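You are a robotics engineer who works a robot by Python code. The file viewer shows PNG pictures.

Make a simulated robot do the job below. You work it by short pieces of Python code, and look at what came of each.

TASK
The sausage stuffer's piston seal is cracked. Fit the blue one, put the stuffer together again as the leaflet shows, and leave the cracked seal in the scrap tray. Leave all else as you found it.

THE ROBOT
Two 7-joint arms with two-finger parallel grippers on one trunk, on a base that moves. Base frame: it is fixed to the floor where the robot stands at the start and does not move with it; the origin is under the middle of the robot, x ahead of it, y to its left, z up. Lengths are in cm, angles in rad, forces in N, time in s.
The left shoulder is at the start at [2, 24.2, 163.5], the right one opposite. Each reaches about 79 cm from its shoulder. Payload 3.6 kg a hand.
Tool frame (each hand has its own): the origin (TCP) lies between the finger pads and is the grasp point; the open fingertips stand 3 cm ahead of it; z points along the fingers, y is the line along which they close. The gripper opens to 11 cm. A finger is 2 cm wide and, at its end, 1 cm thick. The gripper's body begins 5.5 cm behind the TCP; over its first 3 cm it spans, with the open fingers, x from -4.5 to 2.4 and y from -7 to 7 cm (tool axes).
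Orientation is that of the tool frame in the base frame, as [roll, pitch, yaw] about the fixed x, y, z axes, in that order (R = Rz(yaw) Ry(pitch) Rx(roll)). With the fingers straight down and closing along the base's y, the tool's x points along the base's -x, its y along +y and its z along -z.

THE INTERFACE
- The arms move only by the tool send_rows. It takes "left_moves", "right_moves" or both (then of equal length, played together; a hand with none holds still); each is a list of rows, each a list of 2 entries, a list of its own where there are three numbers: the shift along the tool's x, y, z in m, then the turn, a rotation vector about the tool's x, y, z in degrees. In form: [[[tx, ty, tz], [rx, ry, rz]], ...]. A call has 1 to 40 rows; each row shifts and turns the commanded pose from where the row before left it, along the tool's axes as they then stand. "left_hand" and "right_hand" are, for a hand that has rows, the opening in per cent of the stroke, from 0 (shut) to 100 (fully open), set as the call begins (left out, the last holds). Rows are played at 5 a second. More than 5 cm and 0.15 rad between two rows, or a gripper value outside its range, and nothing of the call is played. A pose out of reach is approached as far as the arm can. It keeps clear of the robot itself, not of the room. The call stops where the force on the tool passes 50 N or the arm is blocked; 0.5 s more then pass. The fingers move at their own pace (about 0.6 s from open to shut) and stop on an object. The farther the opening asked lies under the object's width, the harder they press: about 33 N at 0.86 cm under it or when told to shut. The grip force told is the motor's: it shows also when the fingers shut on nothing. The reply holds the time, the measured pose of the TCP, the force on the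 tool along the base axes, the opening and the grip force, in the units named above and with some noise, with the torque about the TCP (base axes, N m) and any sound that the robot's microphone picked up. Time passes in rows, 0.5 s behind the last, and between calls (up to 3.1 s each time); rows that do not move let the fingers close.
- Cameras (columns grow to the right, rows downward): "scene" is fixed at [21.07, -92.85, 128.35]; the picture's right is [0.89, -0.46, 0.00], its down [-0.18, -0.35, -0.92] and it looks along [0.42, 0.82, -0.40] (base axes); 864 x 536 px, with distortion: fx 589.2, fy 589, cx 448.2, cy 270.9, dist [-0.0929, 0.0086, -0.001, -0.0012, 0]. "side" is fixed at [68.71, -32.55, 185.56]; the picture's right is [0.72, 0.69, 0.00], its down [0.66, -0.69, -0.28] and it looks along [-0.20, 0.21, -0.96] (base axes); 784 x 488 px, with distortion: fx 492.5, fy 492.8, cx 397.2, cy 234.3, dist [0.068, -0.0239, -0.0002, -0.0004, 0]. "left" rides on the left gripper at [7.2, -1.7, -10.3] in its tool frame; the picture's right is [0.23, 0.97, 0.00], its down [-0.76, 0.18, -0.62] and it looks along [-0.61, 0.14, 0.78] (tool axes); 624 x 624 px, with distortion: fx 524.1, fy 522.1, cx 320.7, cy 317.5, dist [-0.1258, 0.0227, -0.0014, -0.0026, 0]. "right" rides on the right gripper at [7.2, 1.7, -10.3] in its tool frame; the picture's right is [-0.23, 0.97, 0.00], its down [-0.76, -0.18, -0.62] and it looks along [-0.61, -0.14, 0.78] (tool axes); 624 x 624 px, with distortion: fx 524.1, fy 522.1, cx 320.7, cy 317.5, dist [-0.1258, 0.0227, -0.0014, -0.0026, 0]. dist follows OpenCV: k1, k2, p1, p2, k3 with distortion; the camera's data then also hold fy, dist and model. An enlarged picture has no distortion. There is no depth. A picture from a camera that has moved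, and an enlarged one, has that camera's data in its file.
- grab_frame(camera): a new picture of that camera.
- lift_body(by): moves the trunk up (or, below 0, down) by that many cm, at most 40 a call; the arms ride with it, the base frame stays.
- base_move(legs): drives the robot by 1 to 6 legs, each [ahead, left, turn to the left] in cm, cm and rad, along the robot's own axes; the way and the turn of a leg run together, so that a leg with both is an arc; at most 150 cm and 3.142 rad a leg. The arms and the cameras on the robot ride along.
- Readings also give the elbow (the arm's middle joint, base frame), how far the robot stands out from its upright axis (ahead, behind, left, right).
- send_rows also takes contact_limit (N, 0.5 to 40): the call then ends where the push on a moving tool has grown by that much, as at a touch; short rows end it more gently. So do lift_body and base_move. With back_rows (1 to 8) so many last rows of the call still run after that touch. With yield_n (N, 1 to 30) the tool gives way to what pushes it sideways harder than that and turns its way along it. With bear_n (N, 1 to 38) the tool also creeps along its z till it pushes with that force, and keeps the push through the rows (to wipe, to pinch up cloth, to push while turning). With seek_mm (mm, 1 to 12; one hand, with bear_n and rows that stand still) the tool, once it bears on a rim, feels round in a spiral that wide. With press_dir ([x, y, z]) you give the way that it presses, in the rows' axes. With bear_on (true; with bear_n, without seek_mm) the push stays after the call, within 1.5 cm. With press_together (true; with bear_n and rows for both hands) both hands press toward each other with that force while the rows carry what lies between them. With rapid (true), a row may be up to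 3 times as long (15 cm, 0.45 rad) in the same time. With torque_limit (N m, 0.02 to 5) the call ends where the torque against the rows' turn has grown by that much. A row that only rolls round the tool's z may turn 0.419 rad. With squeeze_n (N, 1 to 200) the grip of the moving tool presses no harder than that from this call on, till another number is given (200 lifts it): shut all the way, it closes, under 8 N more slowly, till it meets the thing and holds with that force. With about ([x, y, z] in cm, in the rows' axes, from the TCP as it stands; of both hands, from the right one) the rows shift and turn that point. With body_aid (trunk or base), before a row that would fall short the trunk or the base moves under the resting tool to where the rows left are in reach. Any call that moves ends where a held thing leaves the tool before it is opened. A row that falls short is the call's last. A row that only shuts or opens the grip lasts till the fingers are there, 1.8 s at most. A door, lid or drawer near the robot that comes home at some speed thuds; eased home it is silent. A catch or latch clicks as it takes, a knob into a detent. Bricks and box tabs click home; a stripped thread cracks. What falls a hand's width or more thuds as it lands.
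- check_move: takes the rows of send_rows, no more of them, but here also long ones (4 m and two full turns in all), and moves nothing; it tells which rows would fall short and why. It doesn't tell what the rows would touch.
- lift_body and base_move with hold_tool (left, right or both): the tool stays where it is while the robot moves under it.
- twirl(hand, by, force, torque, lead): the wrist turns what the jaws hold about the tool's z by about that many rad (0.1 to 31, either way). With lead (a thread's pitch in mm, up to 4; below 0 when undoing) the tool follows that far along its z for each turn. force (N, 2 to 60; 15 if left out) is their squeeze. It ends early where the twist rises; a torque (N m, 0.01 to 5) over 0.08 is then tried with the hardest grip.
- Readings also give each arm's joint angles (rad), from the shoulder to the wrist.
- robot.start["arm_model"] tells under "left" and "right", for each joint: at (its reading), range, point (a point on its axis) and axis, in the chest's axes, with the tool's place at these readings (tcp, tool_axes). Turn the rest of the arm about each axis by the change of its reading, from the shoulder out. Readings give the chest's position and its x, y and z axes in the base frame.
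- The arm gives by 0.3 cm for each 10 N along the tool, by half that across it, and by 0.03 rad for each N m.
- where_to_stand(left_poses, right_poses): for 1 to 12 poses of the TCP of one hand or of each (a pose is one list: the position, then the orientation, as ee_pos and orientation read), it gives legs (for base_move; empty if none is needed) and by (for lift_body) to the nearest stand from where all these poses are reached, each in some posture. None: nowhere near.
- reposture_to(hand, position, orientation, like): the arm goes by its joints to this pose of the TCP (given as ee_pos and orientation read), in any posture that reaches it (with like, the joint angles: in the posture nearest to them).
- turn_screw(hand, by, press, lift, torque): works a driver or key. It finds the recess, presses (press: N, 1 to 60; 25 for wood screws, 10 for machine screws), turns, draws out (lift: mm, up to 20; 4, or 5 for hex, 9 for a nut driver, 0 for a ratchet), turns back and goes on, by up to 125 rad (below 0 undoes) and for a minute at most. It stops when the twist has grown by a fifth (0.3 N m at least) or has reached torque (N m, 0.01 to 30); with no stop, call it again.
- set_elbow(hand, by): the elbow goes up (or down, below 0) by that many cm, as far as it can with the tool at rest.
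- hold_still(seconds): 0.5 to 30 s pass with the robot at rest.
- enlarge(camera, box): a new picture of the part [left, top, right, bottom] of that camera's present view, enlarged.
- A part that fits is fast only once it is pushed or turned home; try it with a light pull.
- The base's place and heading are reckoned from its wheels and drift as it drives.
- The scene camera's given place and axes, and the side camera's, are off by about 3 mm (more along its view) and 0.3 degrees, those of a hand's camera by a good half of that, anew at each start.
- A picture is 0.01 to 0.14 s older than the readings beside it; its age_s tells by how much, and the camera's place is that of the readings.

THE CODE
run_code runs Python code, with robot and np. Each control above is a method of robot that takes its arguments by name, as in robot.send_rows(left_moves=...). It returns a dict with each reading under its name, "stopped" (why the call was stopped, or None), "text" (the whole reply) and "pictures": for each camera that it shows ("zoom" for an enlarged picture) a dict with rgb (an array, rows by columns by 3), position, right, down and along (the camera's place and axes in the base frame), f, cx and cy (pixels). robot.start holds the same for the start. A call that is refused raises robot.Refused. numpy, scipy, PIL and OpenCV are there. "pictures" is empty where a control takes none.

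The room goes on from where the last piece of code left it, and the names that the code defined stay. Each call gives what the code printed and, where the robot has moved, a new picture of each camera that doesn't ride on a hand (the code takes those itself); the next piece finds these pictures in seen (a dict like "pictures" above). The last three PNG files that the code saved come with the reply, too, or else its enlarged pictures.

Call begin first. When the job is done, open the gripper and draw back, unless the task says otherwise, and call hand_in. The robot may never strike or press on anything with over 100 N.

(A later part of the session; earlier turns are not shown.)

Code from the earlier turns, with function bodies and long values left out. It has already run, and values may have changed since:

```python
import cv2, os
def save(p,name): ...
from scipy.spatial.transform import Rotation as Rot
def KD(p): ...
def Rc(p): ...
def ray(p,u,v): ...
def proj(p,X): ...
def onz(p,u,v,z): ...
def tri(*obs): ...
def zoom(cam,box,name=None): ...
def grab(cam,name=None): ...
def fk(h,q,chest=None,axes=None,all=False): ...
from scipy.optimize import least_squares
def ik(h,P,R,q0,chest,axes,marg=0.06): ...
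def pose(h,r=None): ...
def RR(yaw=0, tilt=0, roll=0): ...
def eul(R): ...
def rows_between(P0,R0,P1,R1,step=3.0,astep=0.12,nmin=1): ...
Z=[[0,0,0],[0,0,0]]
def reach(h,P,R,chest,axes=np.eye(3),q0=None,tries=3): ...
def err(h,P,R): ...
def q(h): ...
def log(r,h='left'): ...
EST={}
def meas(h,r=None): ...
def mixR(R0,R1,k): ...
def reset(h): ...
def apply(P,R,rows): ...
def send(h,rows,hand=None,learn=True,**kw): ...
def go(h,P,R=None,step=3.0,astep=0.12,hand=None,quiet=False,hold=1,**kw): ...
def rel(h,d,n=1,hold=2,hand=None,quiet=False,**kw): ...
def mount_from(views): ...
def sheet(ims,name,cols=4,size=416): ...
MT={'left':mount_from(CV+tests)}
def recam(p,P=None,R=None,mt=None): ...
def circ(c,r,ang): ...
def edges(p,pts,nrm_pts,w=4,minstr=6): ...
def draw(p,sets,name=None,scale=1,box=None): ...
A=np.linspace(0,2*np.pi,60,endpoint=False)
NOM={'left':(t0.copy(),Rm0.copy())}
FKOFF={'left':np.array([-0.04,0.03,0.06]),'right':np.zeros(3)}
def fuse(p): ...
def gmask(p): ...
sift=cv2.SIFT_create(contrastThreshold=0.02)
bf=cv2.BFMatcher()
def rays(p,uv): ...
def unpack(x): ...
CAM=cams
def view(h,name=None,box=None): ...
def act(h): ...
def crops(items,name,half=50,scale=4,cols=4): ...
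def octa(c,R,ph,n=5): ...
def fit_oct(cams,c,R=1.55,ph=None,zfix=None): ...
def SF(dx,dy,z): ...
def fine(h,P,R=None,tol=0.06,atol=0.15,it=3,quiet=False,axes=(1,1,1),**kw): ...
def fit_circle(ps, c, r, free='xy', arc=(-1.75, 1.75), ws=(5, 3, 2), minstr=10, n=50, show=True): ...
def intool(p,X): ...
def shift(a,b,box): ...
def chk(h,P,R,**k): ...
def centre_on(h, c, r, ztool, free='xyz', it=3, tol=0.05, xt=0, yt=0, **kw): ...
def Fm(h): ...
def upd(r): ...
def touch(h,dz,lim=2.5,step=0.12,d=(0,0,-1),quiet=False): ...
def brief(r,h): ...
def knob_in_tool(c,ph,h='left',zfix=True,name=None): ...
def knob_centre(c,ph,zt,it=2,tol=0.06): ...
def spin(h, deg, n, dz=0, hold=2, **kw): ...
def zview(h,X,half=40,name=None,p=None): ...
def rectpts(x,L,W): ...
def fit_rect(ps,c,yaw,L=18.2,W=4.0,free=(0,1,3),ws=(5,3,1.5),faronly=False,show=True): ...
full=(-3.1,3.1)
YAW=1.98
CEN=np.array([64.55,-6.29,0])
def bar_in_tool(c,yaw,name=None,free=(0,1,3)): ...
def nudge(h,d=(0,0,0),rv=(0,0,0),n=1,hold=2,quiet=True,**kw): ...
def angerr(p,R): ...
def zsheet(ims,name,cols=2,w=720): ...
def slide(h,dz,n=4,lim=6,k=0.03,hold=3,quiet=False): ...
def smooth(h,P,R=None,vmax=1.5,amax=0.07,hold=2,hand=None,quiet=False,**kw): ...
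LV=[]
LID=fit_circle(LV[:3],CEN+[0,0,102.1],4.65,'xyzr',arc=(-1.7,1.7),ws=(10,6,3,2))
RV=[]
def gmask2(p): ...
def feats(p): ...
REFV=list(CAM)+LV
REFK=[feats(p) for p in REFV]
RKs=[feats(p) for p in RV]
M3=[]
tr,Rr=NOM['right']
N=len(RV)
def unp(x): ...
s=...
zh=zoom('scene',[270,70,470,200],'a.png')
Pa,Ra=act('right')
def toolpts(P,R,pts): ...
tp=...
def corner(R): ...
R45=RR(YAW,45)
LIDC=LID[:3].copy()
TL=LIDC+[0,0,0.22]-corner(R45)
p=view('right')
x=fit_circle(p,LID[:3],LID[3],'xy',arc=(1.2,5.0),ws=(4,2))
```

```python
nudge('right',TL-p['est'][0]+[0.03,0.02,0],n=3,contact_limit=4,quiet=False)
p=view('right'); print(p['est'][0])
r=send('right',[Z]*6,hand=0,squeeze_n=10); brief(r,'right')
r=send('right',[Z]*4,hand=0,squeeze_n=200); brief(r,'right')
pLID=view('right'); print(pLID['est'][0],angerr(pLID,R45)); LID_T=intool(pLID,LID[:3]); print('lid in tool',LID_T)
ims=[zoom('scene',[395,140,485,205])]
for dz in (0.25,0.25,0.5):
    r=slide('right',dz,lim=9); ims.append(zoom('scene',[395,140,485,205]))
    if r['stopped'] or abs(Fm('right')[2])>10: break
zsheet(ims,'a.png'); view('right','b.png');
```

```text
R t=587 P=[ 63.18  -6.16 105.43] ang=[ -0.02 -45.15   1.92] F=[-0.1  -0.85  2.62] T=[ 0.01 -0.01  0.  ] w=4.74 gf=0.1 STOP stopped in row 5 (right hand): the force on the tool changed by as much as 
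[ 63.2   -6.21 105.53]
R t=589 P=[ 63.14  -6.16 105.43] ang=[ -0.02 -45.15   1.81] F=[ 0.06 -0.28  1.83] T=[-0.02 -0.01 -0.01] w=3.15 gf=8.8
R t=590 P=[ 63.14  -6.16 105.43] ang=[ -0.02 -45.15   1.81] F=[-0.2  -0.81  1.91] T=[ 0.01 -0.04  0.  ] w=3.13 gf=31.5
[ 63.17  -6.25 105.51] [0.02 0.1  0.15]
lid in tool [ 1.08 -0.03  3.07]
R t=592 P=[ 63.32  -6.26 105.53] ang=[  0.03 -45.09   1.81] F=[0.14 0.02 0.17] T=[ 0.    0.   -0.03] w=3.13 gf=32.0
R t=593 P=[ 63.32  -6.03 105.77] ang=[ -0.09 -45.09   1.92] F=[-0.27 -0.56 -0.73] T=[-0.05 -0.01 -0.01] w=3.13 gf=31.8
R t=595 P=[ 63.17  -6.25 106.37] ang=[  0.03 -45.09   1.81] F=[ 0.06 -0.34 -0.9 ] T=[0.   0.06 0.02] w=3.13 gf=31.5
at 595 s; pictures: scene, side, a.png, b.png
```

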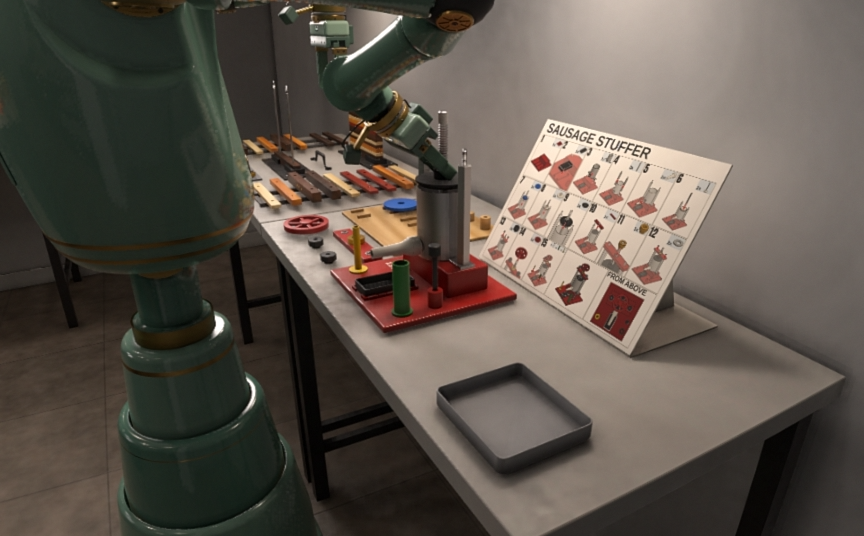

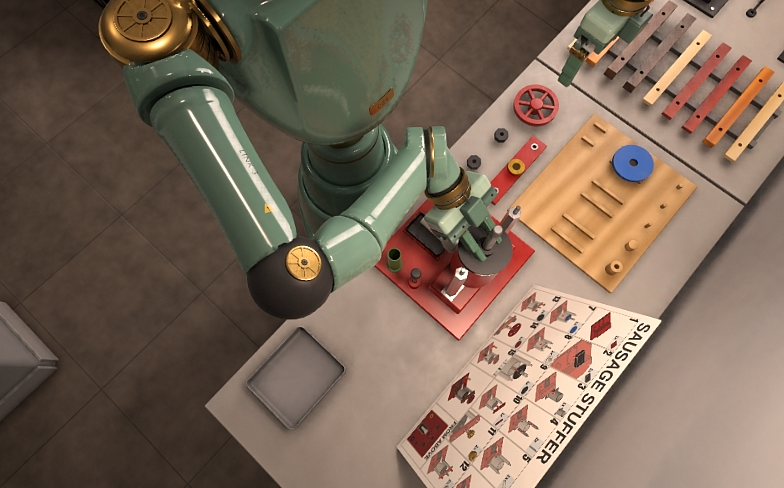

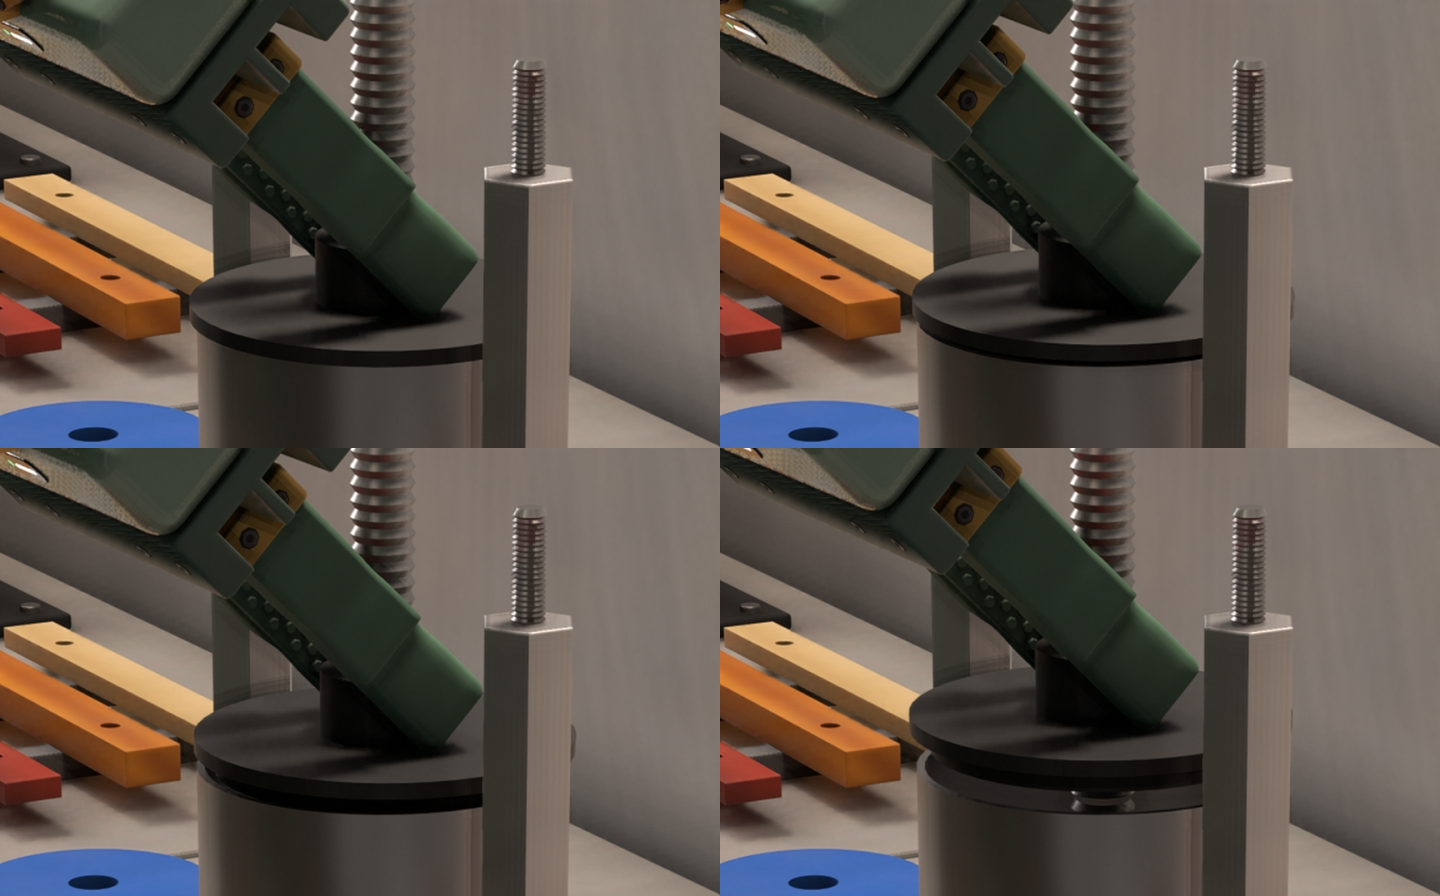

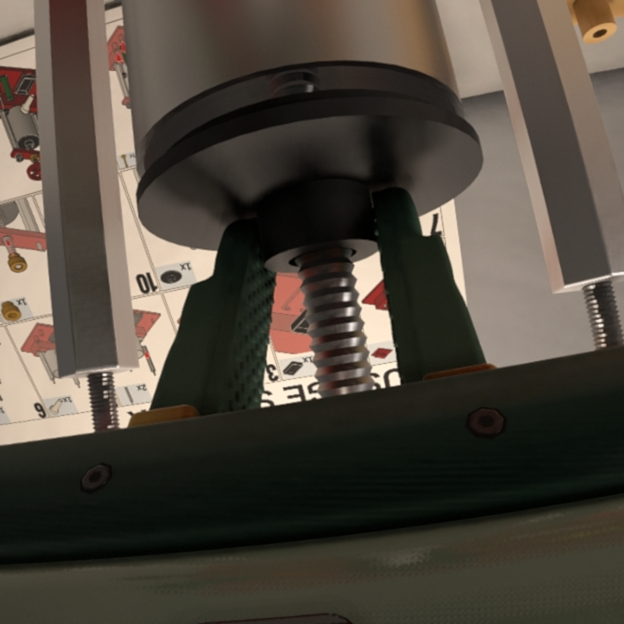

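```python
def corner(R): return R@np.array([1.08,0,3.07])
LIDLOG=[];ims=[]
for dz in (1.5,2,2,2,2,2,1.8):
    r=slide('right',dz,n=int(dz/0.25),lim=5); p=view('right'); LIDLOG.append(p); print('    ',p['est'][0],angerr(p,R45))
    ims.append(zoom('scene',[385,85,505,205]))
    if r['stopped']: break
zsheet([ims[1],ims[-3],ims[-2],ims[-1]],'a.png'); save(p,'b.png'); q('right')
```

```text
R t=597 P=[ 63.05  -6.32 107.82] ang=[  0.03 -45.09   1.81] F=[ 0.07  0.13 -0.67] T=[-0.04  0.01 -0.01] w=3.13 gf=31.8
     [ 63.13  -6.31 107.89] [0.04 0.06 0.1 ]
R t=599 P=[ 63.13  -6.22 109.97] ang=[  0.03 -45.09   1.81] F=[ 0.19  0.07 -0.47] T=[ 0.01  0.02 -0.01] w=3.13 gf=32.2
     [ 63.21  -6.31 110.  ] [0.04 0.06 0.18]
R t=602 P=[ 63.24  -6.25 111.91] ang=[ -0.03 -45.09   1.81] F=[ 0.25  0.33 -0.31] T=[0.   0.03 0.01] w=3.13 gf=31.9
     [ 63.24  -6.32 111.98] [0.01 0.09 0.18]
R t=604 P=[ 63.32  -6.13 114.14] ang=[  0.03 -44.98   1.75] F=[-0.01 -0.2  -0.79] T=[-0.02  0.01 -0.01] w=3.13 gf=31.8
     [ 63.19  -6.25 114.13] [ 0.03 -0.    0.12]
R t=606 P=[ 63.15  -6.22 116.11] ang=[  0.03 -44.98   1.75] F=[-0.11  0.02 -0.62] T=[-0.01 -0.01  0.04] w=3.13 gf=32.0
     [ 63.21  -6.26 116.15] [-0.02  0.01  0.15]
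R t=609 P=[ 63.3   -6.29 118.02] ang=[  0.03 -44.98   1.75] F=[-0.1  -0.39 -0.86] T=[ 0.   -0.01 -0.03] w=3.13 gf=31.9
     [ 63.27  -6.3  118.15] [0.05 0.04 0.17]
R t=611 P=[ 63.18  -6.21 119.83] ang=[  0.03 -45.15   1.75] F=[-0.14  0.32 -0.58] T=[-0.02  0.01 -0.02] w=3.13 gf=31.3
     [ 63.21  -6.27 119.85] [0.03 0.08 0.19]
right [ 1.85  0.41 -1.88  2.21  1.39 -1.76  2.43] elbow [51.65, -34.24, 141.8] chest [20.85, -0.07, 135.34] ["right joints allow a turn about the tool's z of: [0.524, -5.585]"]
at 611 s; pictures: scene, side, a.png, b.png
```

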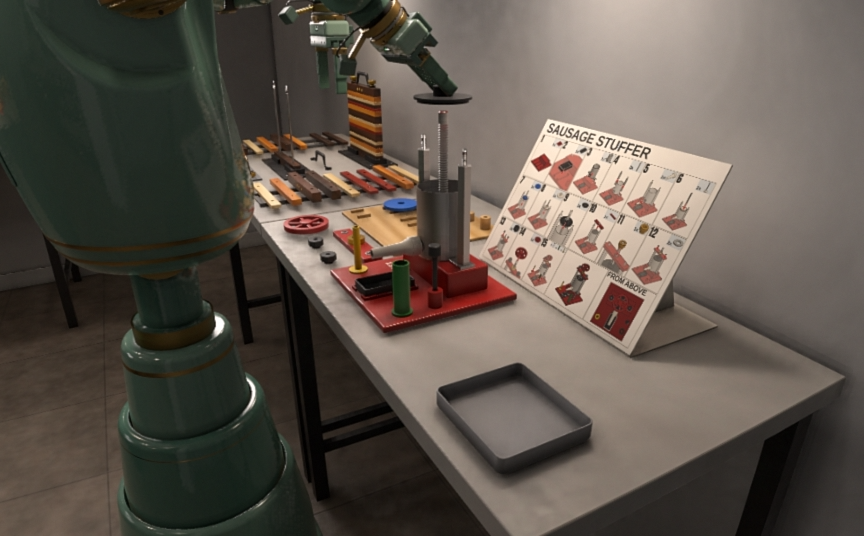

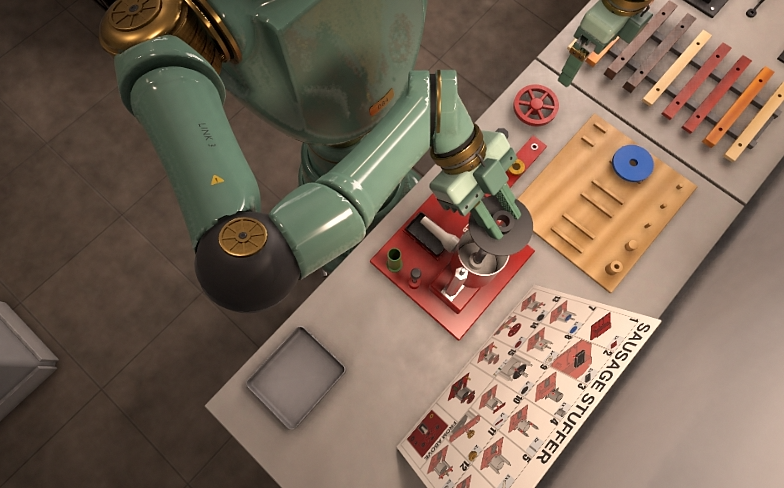

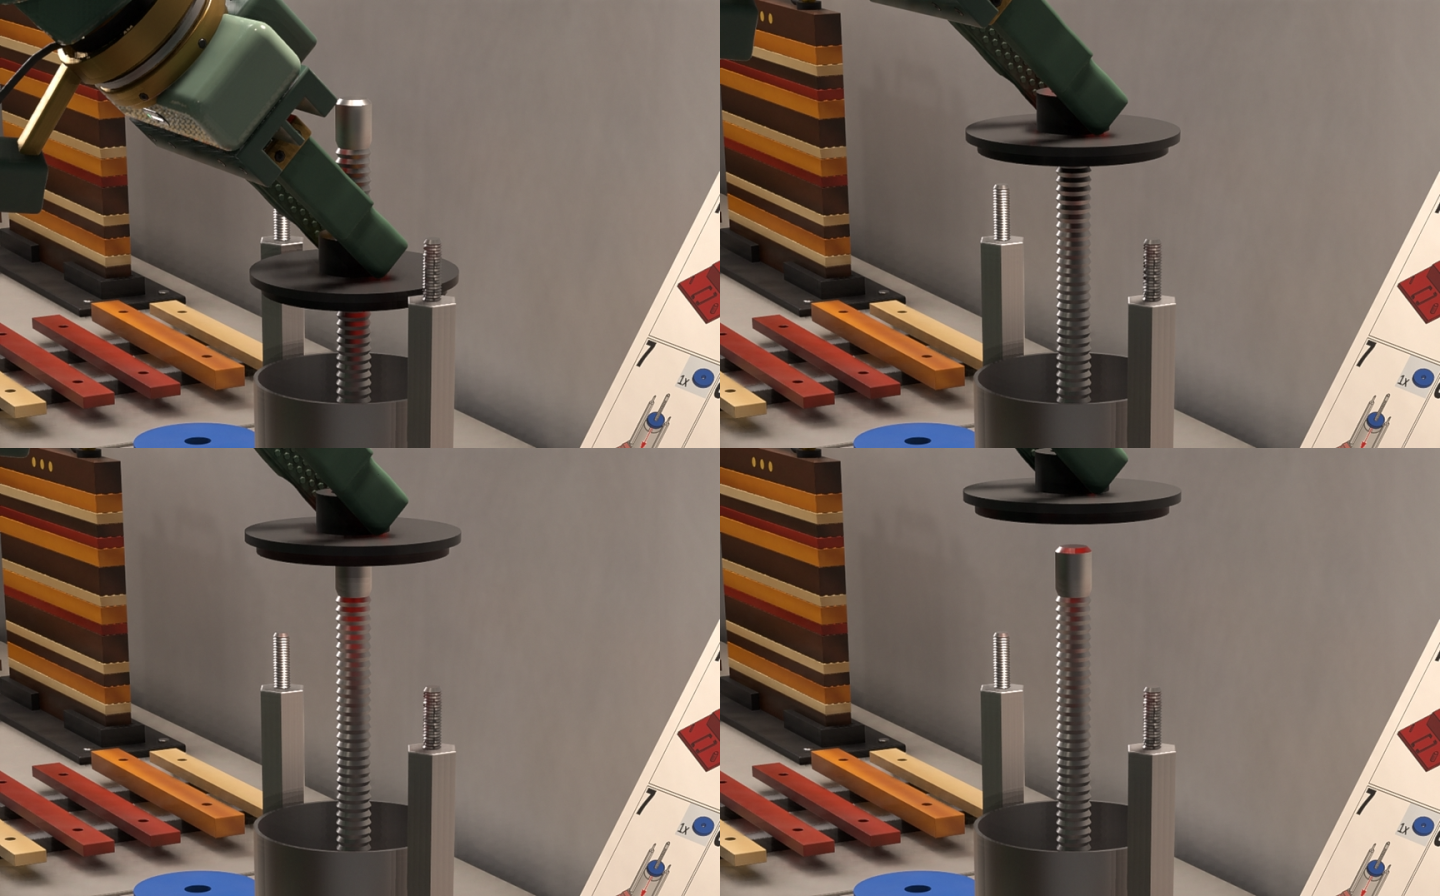

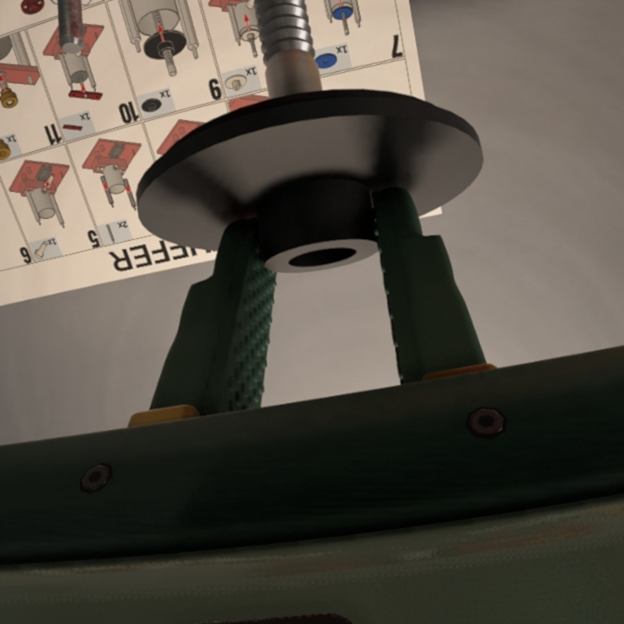

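```python
go('right',[66,-29.5,120],R45,step=2.5); q('right')
go('right',[65.1,-29.5,104],R45,step=2.5); q('right')
go('right',[65.1,-29.5,92],R45,step=2.0); q('right')
zoom('scene',[380,190,640,380],'a.png')
```

```text
R t=614 P=[ 66.06 -29.66 120.27] ang=[ -0.03 -44.98   1.92] F=[-0.2  0.6 -0.9] T=[ 0.01  0.01 -0.04] w=3.13 gf=31.6
right [ 1.81  1.24 -1.88  2.28  1.16 -1.26  1.58] elbow [35.06, -52.51, 137.72] chest [20.8, 0.01, 136.04] ["right joints allow a turn about the tool's z of: [1.396, -4.712]"]
R t=616 P=[ 65.07 -29.58 104.02] ang=[  0.03 -44.98   1.81] F=[-0.5  1.2 -0.9] T=[-0.01 -0.02  0.01] w=3.13 gf=31.9
right [ 1.35  1.13 -1.94  2.1   0.52 -1.06  1.84] elbow [37.24, -51.43, 130.85] chest [20.76, -0.02, 136.04] ["right joints allow a turn about the tool's z of: [1.396, -5.236]"]
R t=618 P=[ 65.15 -29.35  92.08] ang=[ -0.09 -45.09   1.75] F=[ 1.  -0.6 -1.1] T=[0.   0.01 0.01] w=3.13 gf=31.6
right [ 1.08  0.95 -1.93  1.79  0.17 -0.92  2.04] elbow [39.47, -48.25, 124.56] chest [20.75, -0.07, 135.69] ["right joints allow a turn about the tool's z of: [2.967, -5.585]"]
at 618 s; pictures: scene, side, a.png
```

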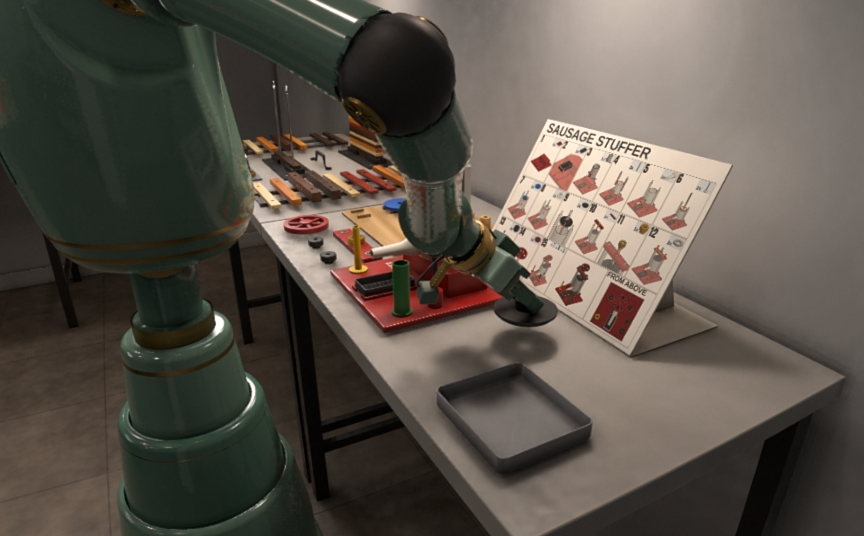

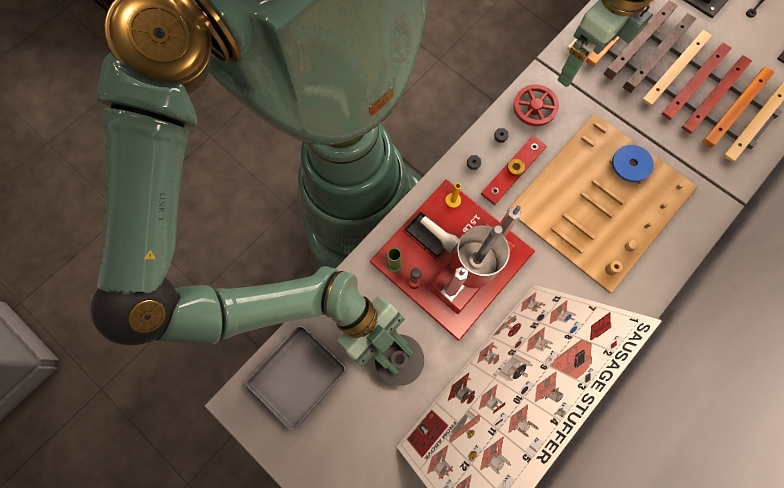

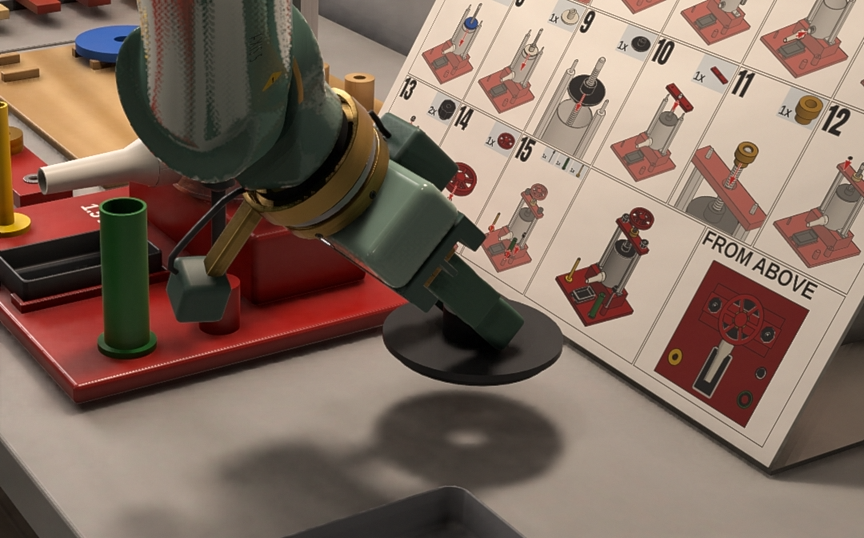

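```python
rel('right',[0,0,-3.2],n=4,contact_limit=3)
touch('right',1.8)
if Fm('right')[2]<-0.3: rel('right',[0,0,-0.06],learn=False)
pLP=view('right'); LID_AT=pLP['est'][0]+pLP['est'][1]@LID_T; print(pLP['est'][0],LID_AT)
r=send('right',[Z]*4,hand=43); brief(r,'right')
rel('right',-4*R45[:,2]+[0,0,1],n=4)
p=view('right'); x=fit_circle(p,LID_AT,4.67,'xy',arc=(-1.7,1.7)); draw(p,[circ(x[:3],4.67,A)],'a.png',1.2)
go('right',[60,-36,106],RR(0,30),step=3); q('right')
```

```text
R t=620 P=[ 64.9  -29.68  88.89] ang=[ -0.09 -44.98   1.81] F=[ 0.18  0.02 -0.47] T=[ 0.01 -0.01  0.01] w=3.13 gf=31.5
R t=622 P=[ 65.2  -29.37  87.7 ] ang=[  0.03 -45.09   1.87] F=[0.5 0.4 1.6] T=[ 0.01 -0.03 -0.01] w=3.13 gf=31.6 STOP stopped in row 12 (right hand): the force on the tool changed by as much as
touch R t=623 P=[ 65.15 -29.32  87.7 ] ang=[  0.03 -45.09   1.81] F=[ 0.27 -0.34  1.61] T=[ 0.   -0.02  0.  ] w=3.13 gf=32.6
[ 65.1  -29.37  87.79] [ 66.51 -29.35  84.85]
R t=624 P=[ 65.15 -29.32  87.69] ang=[  0.03 -45.09   1.81] F=[-0.09  0.01  1.76] T=[ 0.02 -0.01 -0.02] w=4.71 gf=0.1
R t=626 P=[ 62.13 -29.48  91.49] ang=[ -0.09 -45.09   1.81] F=[-0.24 -0.14  0.03] T=[-0.03  0.03 -0.01] w=4.68 gf=0.0
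circle [ 66.48 -29.23  84.85   4.67] inl 36 / 40
R t=628 P=[ 59.73 -36.05 105.79] ang=[  0.15 -29.74  -0.21] F=[0.1 0.3 0.1] T=[ 0.02 -0.01  0.  ] w=4.68 gf=0.0
right [ 1.51  1.38 -1.94  2.19  1.05 -1.06  1.4 ] elbow [30.85, -54.21, 133.61] chest [20.82, -0.08, 135.52] ["right joints allow a turn about the tool's z of: [1.571, -4.538]"]
at 627 s; pictures: scene, side, a.png
```

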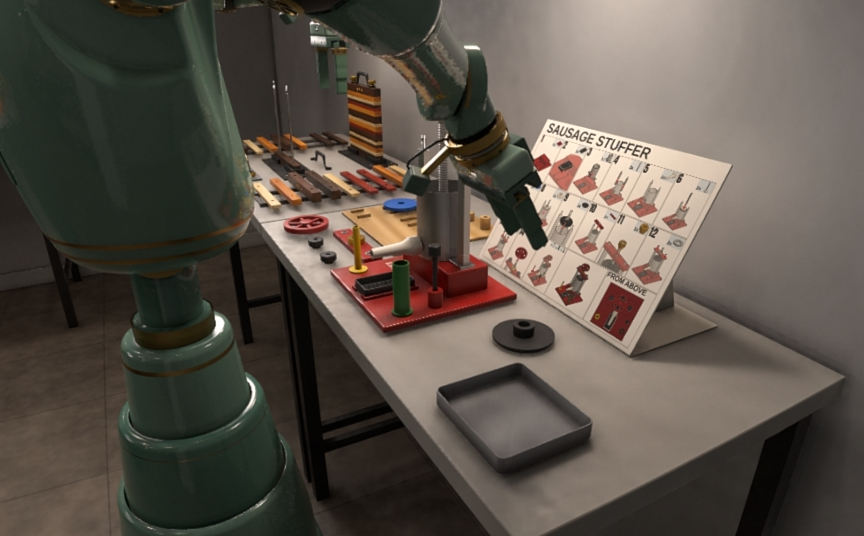

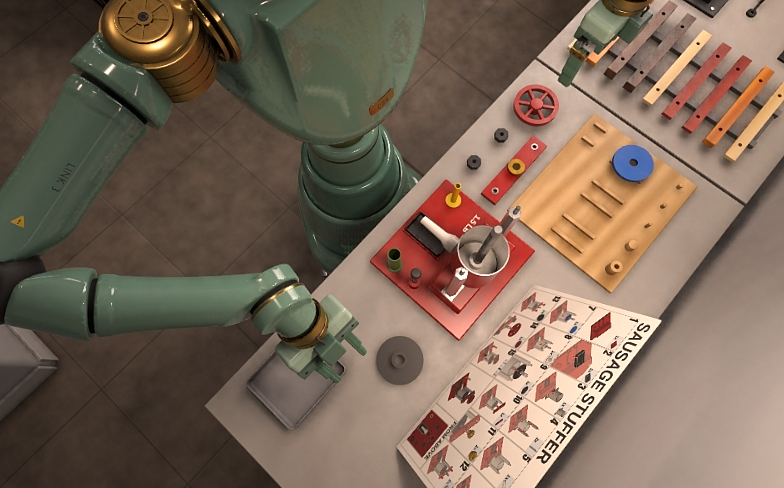

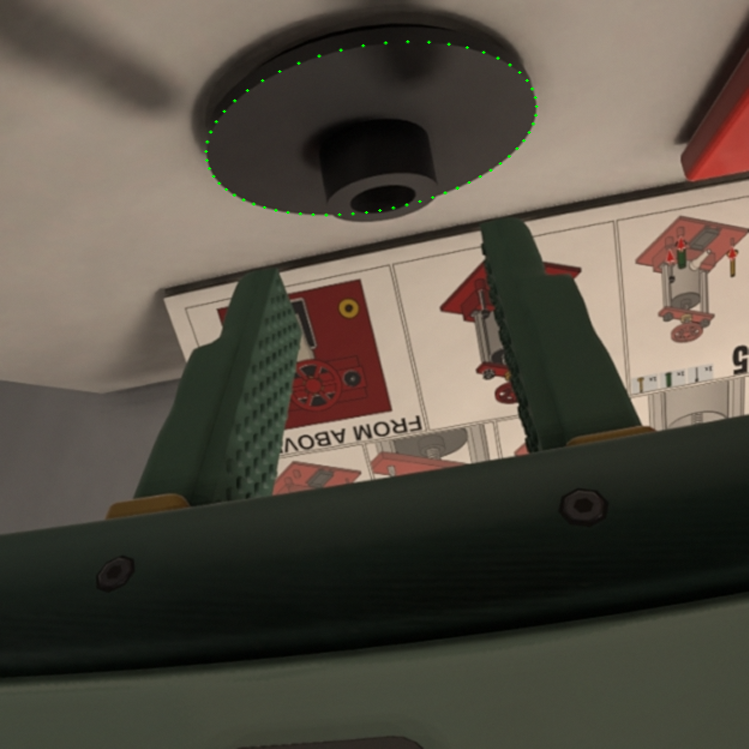

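```python
IV=[]
go('left',[62,6,121],RR(-60),step=4,quiet=True)
for P,R in [([64.5,-10,120],RR(-90)),([61.5,-6.3,120],RR(-178)),([64.6,-6.25,119],RR(-178))]:
    go('left',P,R,hold=2); IV.append(view('left'))
q('left')
CYL=fit_circle(IV,CEN+[0,0,102.15],4.5,'xyzr',arc=full,ws=(3,2,1.5))
RT=fit_circle(IV,[64.62,-6.22,114.55],0.6,'xyz',arc=full,ws=(5,3,2))
sheet([draw(p,[circ(CYL[:3],CYL[3],A),circ(RT[:3],0.6,A[::4])]) for p in IV],'a.png',3,620)
z_=zview('left',CEN+[0,0,95],110,'b.png')
```

```text
L t=632 P=[ 64.48  -9.99 120.03] ang=[ -0.09  -0.06 -90.22] F=[ 0.52 -0.71  0.17] T=[-0.01  0.    0.  ] w=10.98 gf=0.1
L t=635 P=[ 61.4   -6.18 120.08] ang=[   0.44    0.   -178.28] F=[-0.21  0.    0.33] T=[ 0.   -0.04  0.01] w=10.98 gf=0.2
L t=636 P=[ 64.46  -6.2  118.93] ang=[   0.32   -0.11 -178.17] F=[ 0.83 -0.29  0.24] T=[-0.02  0.   -0.02] w=10.98 gf=0.1
left [ 1.36 -0.08 -1.13  1.29  2.15 -2.48 -0.9 ] elbow [53.01, 18.74, 128.85] chest [20.73, -0.11, 135.54] ["left joints allow a turn about the tool's z of: [2.269, -4.712]"]
circle [ 64.52  -6.26 102.37   4.51] inl 89 / 101
circle [ 64.61  -6.17 114.62   0.6 ] inl 116 / 139
at 636 s; pictures: scene, side, a.png, b.png
```

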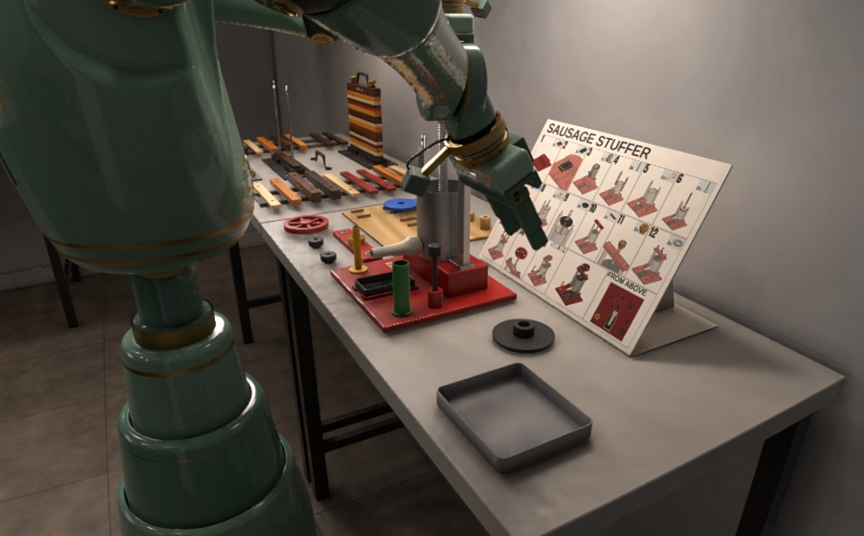

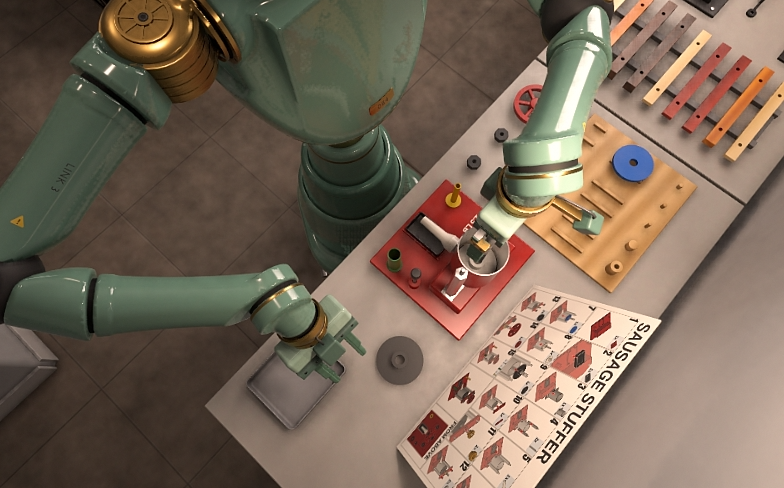

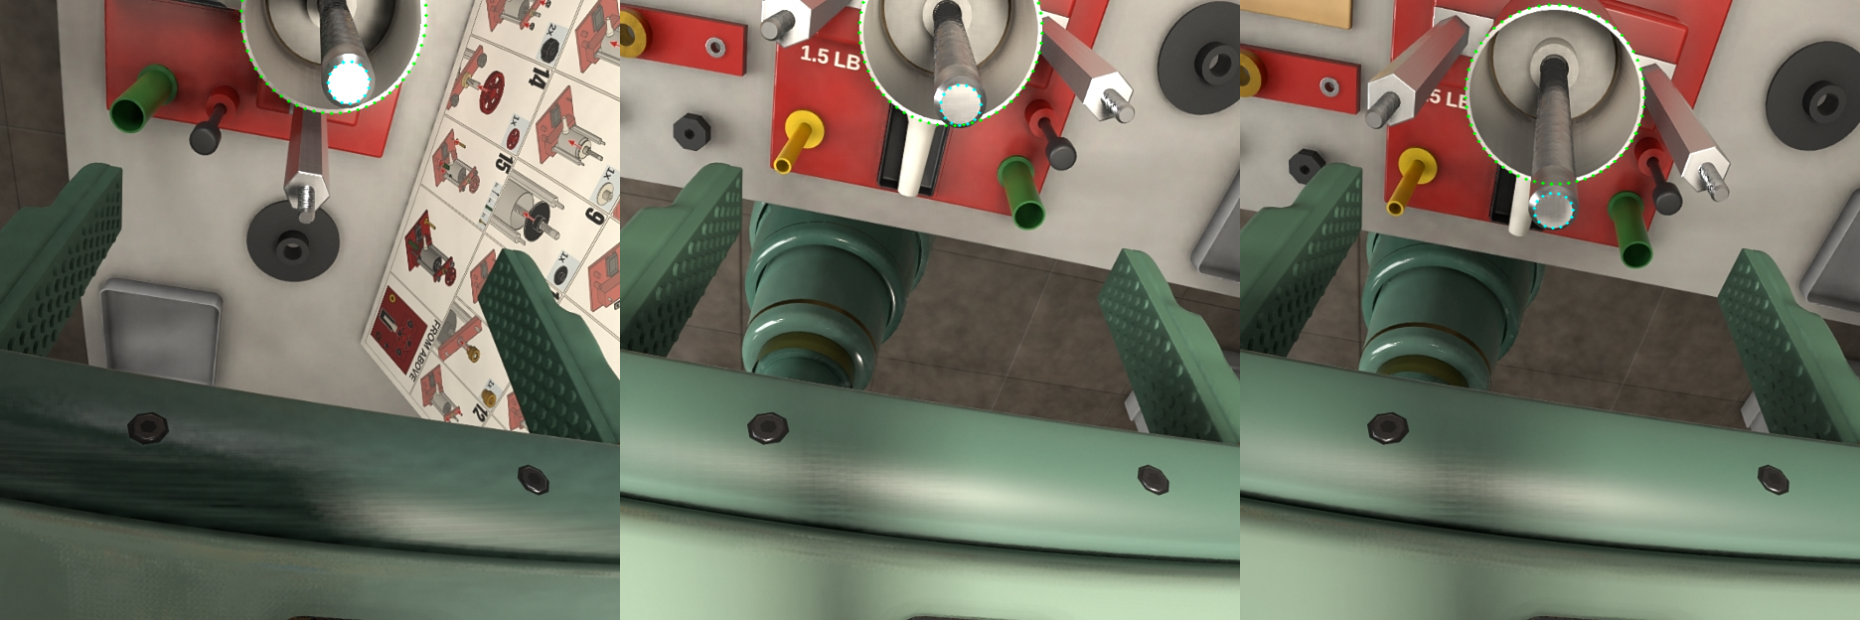

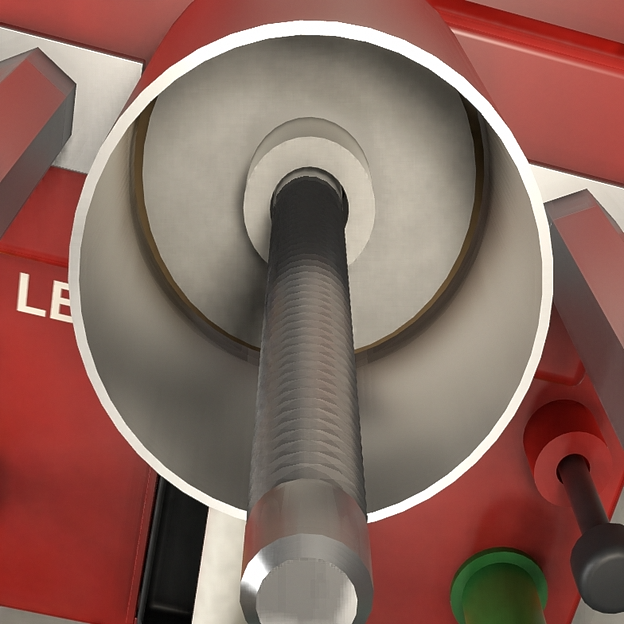

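```python
R55=RR(YAW,55)
go('right',[57,-22,108],RR(0,45),step=3,quiet=True)
go('right',[56.5,-6.6,107.5],R55,step=3); q('right')
RL180=RR(YAW-180)
def rod_in_tool(h,c,name=None):
    p=view(h); x=fit_circle(p,c,0.6,'xy',arc=full,ws=(8,4,2),show=False); t=intool(p,x[:3]); print('  rod tip',x[:3],'tool',t,'tcp',p['est'][0],angerr(p,EST[h]['R']))
    if name: draw(p,[circ(x[:3],0.6,A[::3])],name,1.5)
    return p,x[:3],t
ROD=np.array([64.61,-6.19,114.58])
go('left',[ROD[0],ROD[1],118.5],RL180,hand=28)
p,c_,t=rod_in_tool('left',ROD)
nudge('left',[c_[0]-p['est'][0][0],c_[1]-p['est'][0][1],-3.5],angerr(p,RL180),n=6,contact_limit=4)
p,c_,t=rod_in_tool('left',ROD,'a.png'); print(angerr(p,RL180)); q('left')
zoom('scene',[385,85,505,205],'b.png');
```

```text
R t=639 P=[ 56.66  -6.57 107.46] ang=[ -0.09 -55.     2.1 ] F=[-0.1  0.3  0.3] T=[-0.03  0.01  0.02] w=4.68 gf=0.0
right [ 1.14  0.43 -1.83  2.28  0.84 -2.26  2.6 ] elbow [48.53, -35.1, 121.5] chest [20.84, -0.07, 135.45] ["right joints allow a turn about the tool's z of: [1.92, -6.283]"]
L t=640 P=[ 64.58  -6.18 118.46] ang=[   0.15   -0.06 -178.17] F=[-0.3 -0.1  0.1] T=[ 0.   -0.02  0.05] w=3.07 gf=0.1
  rod tip [ 64.59  -6.16 114.58] tool [ 0.09 -0.02  3.91] tcp [ 64.51  -6.17 118.49] [ 0.2  -0.07  0.17]
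  rod tip [ 64.5   -6.15 114.58] tool [-0.09  0.05  0.57] tcp [ 64.58  -6.1  115.15] [0.03 0.08 0.4 ]
[-0.18  0.16  0.23]
left [ 1.27 -0.08 -1.12  1.28  2.02 -2.44 -0.96] elbow [52.35, 18.66, 125.97] chest [20.74, -0.07, 135.49] ["left joints allow a turn about the tool's z of: [2.269, -4.712]"]
at 642 s; pictures: scene, side, a.png, b.png
```

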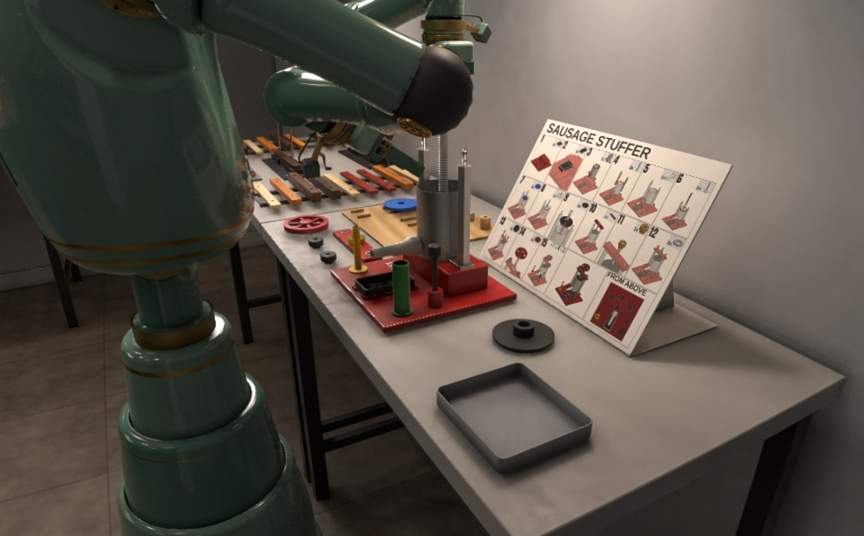

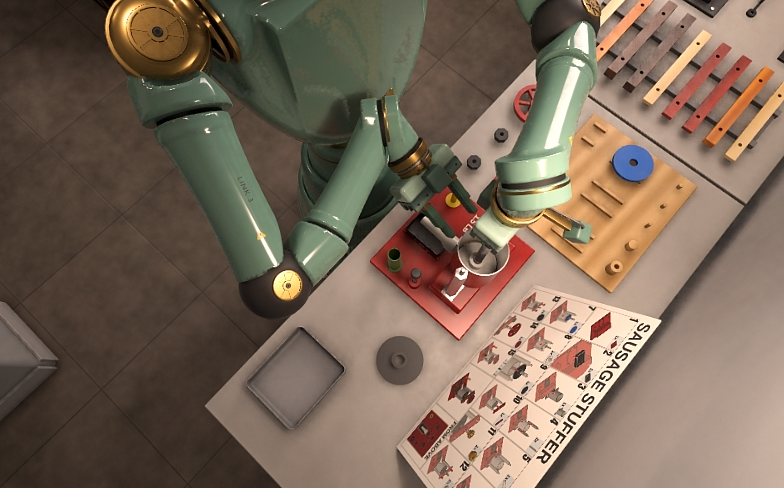

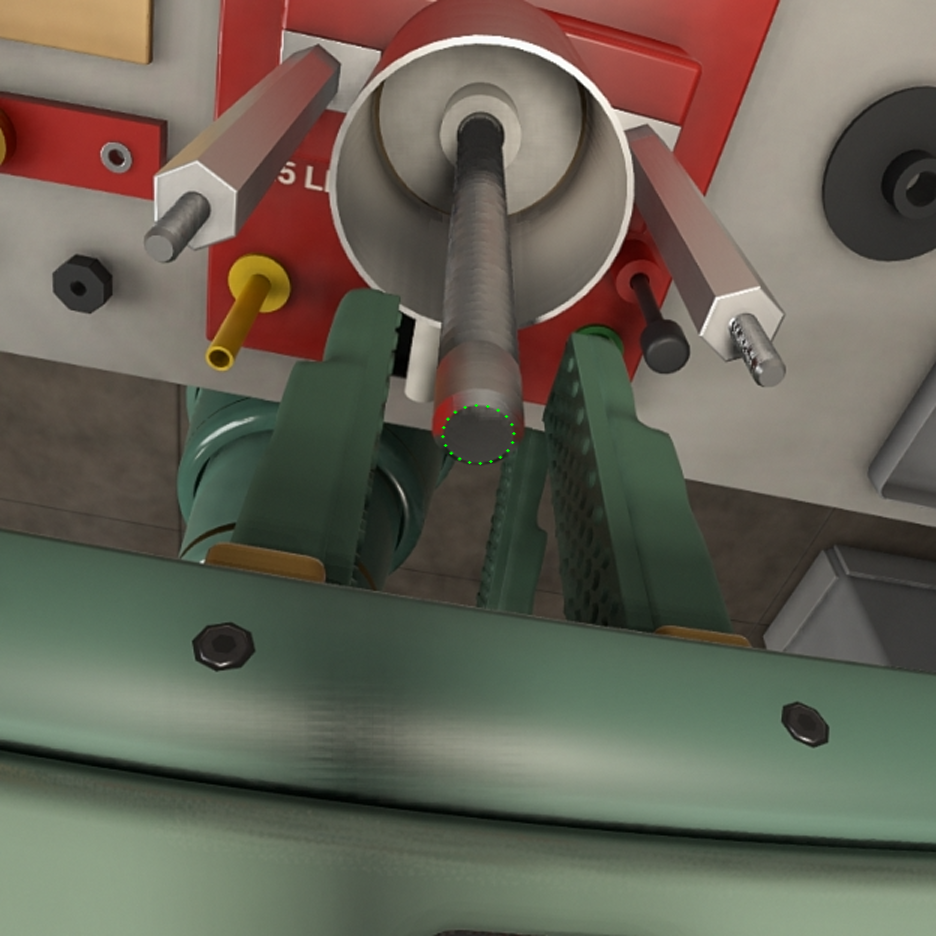

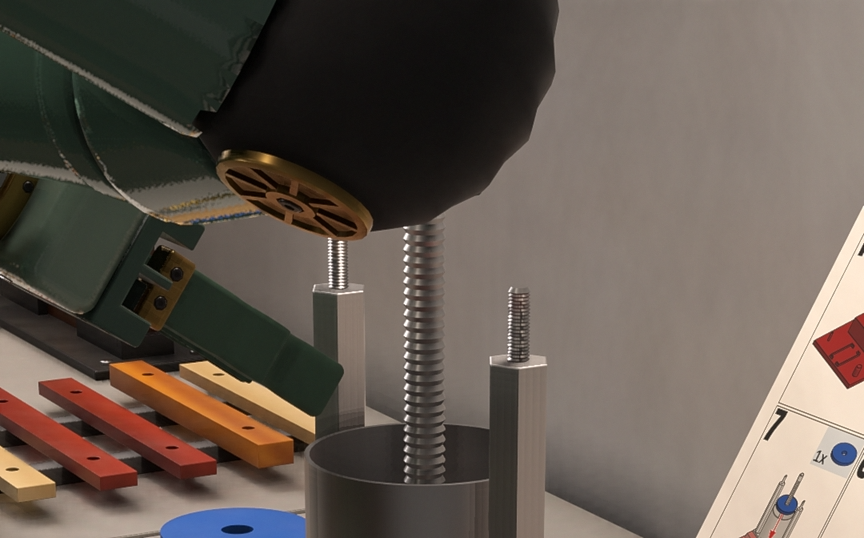

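```python
r=upd(robot.set_elbow(hand='right',by=10)); q('right')
p,c_,t=rod_in_tool('left',ROD)
r=send('left',[Z]*6,hand=0,squeeze_n=10); brief(r,'left')
r=send('left',[Z]*4,hand=0,squeeze_n=200); brief(r,'left')
pROD,c_,t=rod_in_tool('left',ROD); Z_REST=pROD['est'][0][2]
def slide_ax(h,dz,xy,n=None,lim=6,quiet=False,gain=0.5):
    # vertical step, keeping the TCP near xy unless a side force says otherwise
    F=Fm(h); Pa=act(h)[0]; e=np.array(xy)[:2]-Pa[:2]
    c_=np.where(np.abs(F[:2])>0.9,np.clip(F[:2]*0.03,-0.08,0.08),np.clip(gain*e,-0.08,0.08)*(np.abs(e)>0.06))
    return rel(h,[c_[0],c_[1],dz],n=n or max(2,int(abs(dz)/0.25)),hold=3,contact_limit=lim,learn=False,quiet=quiet)
for dz in (0.6,1.5,2,2,2,1.5):
    r=slide_ax('left',dz,CEN,lim=8)
    if r['stopped']: break
p=view('left','a.png'); print(p['est'][0],p['est'][0][2]-Z_REST); zoom('scene',[395,140,485,205],'b.png'); view('right','c.png'); q('left')
```

```text
right [ 1.53  0.25 -2.19  2.28  1.02 -2.15  2.98] elbow [53.13, -29.66, 131.24] chest [20.78, -0.11, 135.48] []
  rod tip [ 64.5   -6.16 114.58] tool [-0.11  0.03  0.56] tcp [ 64.61  -6.13 115.14] [0.01 0.07 0.39]
L t=646 P=[ 64.6   -6.14 115.15] ang=[  -0.09    0.06 -178.17] F=[-0.27 -0.25  0.13] T=[-0.04  0.03  0.02] w=1.56 gf=8.9
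L t=646 P=[ 64.63  -6.13 115.16] ang=[  -0.21   -0.11 -178.22] F=[-0.27 -0.64  0.09] T=[ 0.    0.04 -0.03] w=1.54 gf=33.0
  rod tip [ 64.66  -6.17 114.58] tool [-0.02 -0.02  0.55] tcp [ 64.68  -6.19 115.13] [ 0.04 -0.21  0.34]
L t=648 P=[ 64.6   -6.12 115.51] ang=[  -0.09    0.   -178.22] F=[-0.15 -0.16 -4.81] T=[ 0.03 -0.03 -0.02] w=1.54 gf=32.8
L t=650 P=[ 64.43  -6.22 117.15] ang=[  -0.21    0.   -178.22] F=[ 0.17 -0.08 -4.89] T=[ 0.02 -0.01 -0.03] w=1.54 gf=32.6
L t=652 P=[ 64.57  -6.24 119.07] ang=[  -0.09    0.   -178.22] F=[ 0.16  0.   -4.83] T=[0.   0.03 0.01] w=1.54 gf=33.3
L t=654 P=[ 64.78  -6.25 121.16] ang=[  -0.21    0.   -178.22] F=[-0.22  0.14 -4.92] T=[ 0.   -0.03 -0.02] w=1.54 gf=33.3
L t=657 P=[ 64.52  -6.19 123.25] ang=[  -0.09    0.   -178.22] F=[ 0.1   0.1  -4.83] T=[-0.02 -0.02 -0.01] w=1.54 gf=32.8
L t=659 P=[ 64.53  -6.25 124.56] ang=[  -0.09    0.   -178.22] F=[ 0.   -0.33 -5.09] T=[-0.02 -0.01  0.02] w=1.54 gf=33.3
[ 64.53  -6.26 124.58] 9.45524828932092
left [ 1.57 -0.07 -1.22  1.24  2.35 -2.44 -0.89] elbow [53.62, 19.11, 134.74] chest [20.92, -0.05, 135.26] ["left joints allow a turn about the tool's z of: [2.269, -4.538]"]
at 659 s; pictures: scene, side, a.png, b.png, c.png
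```

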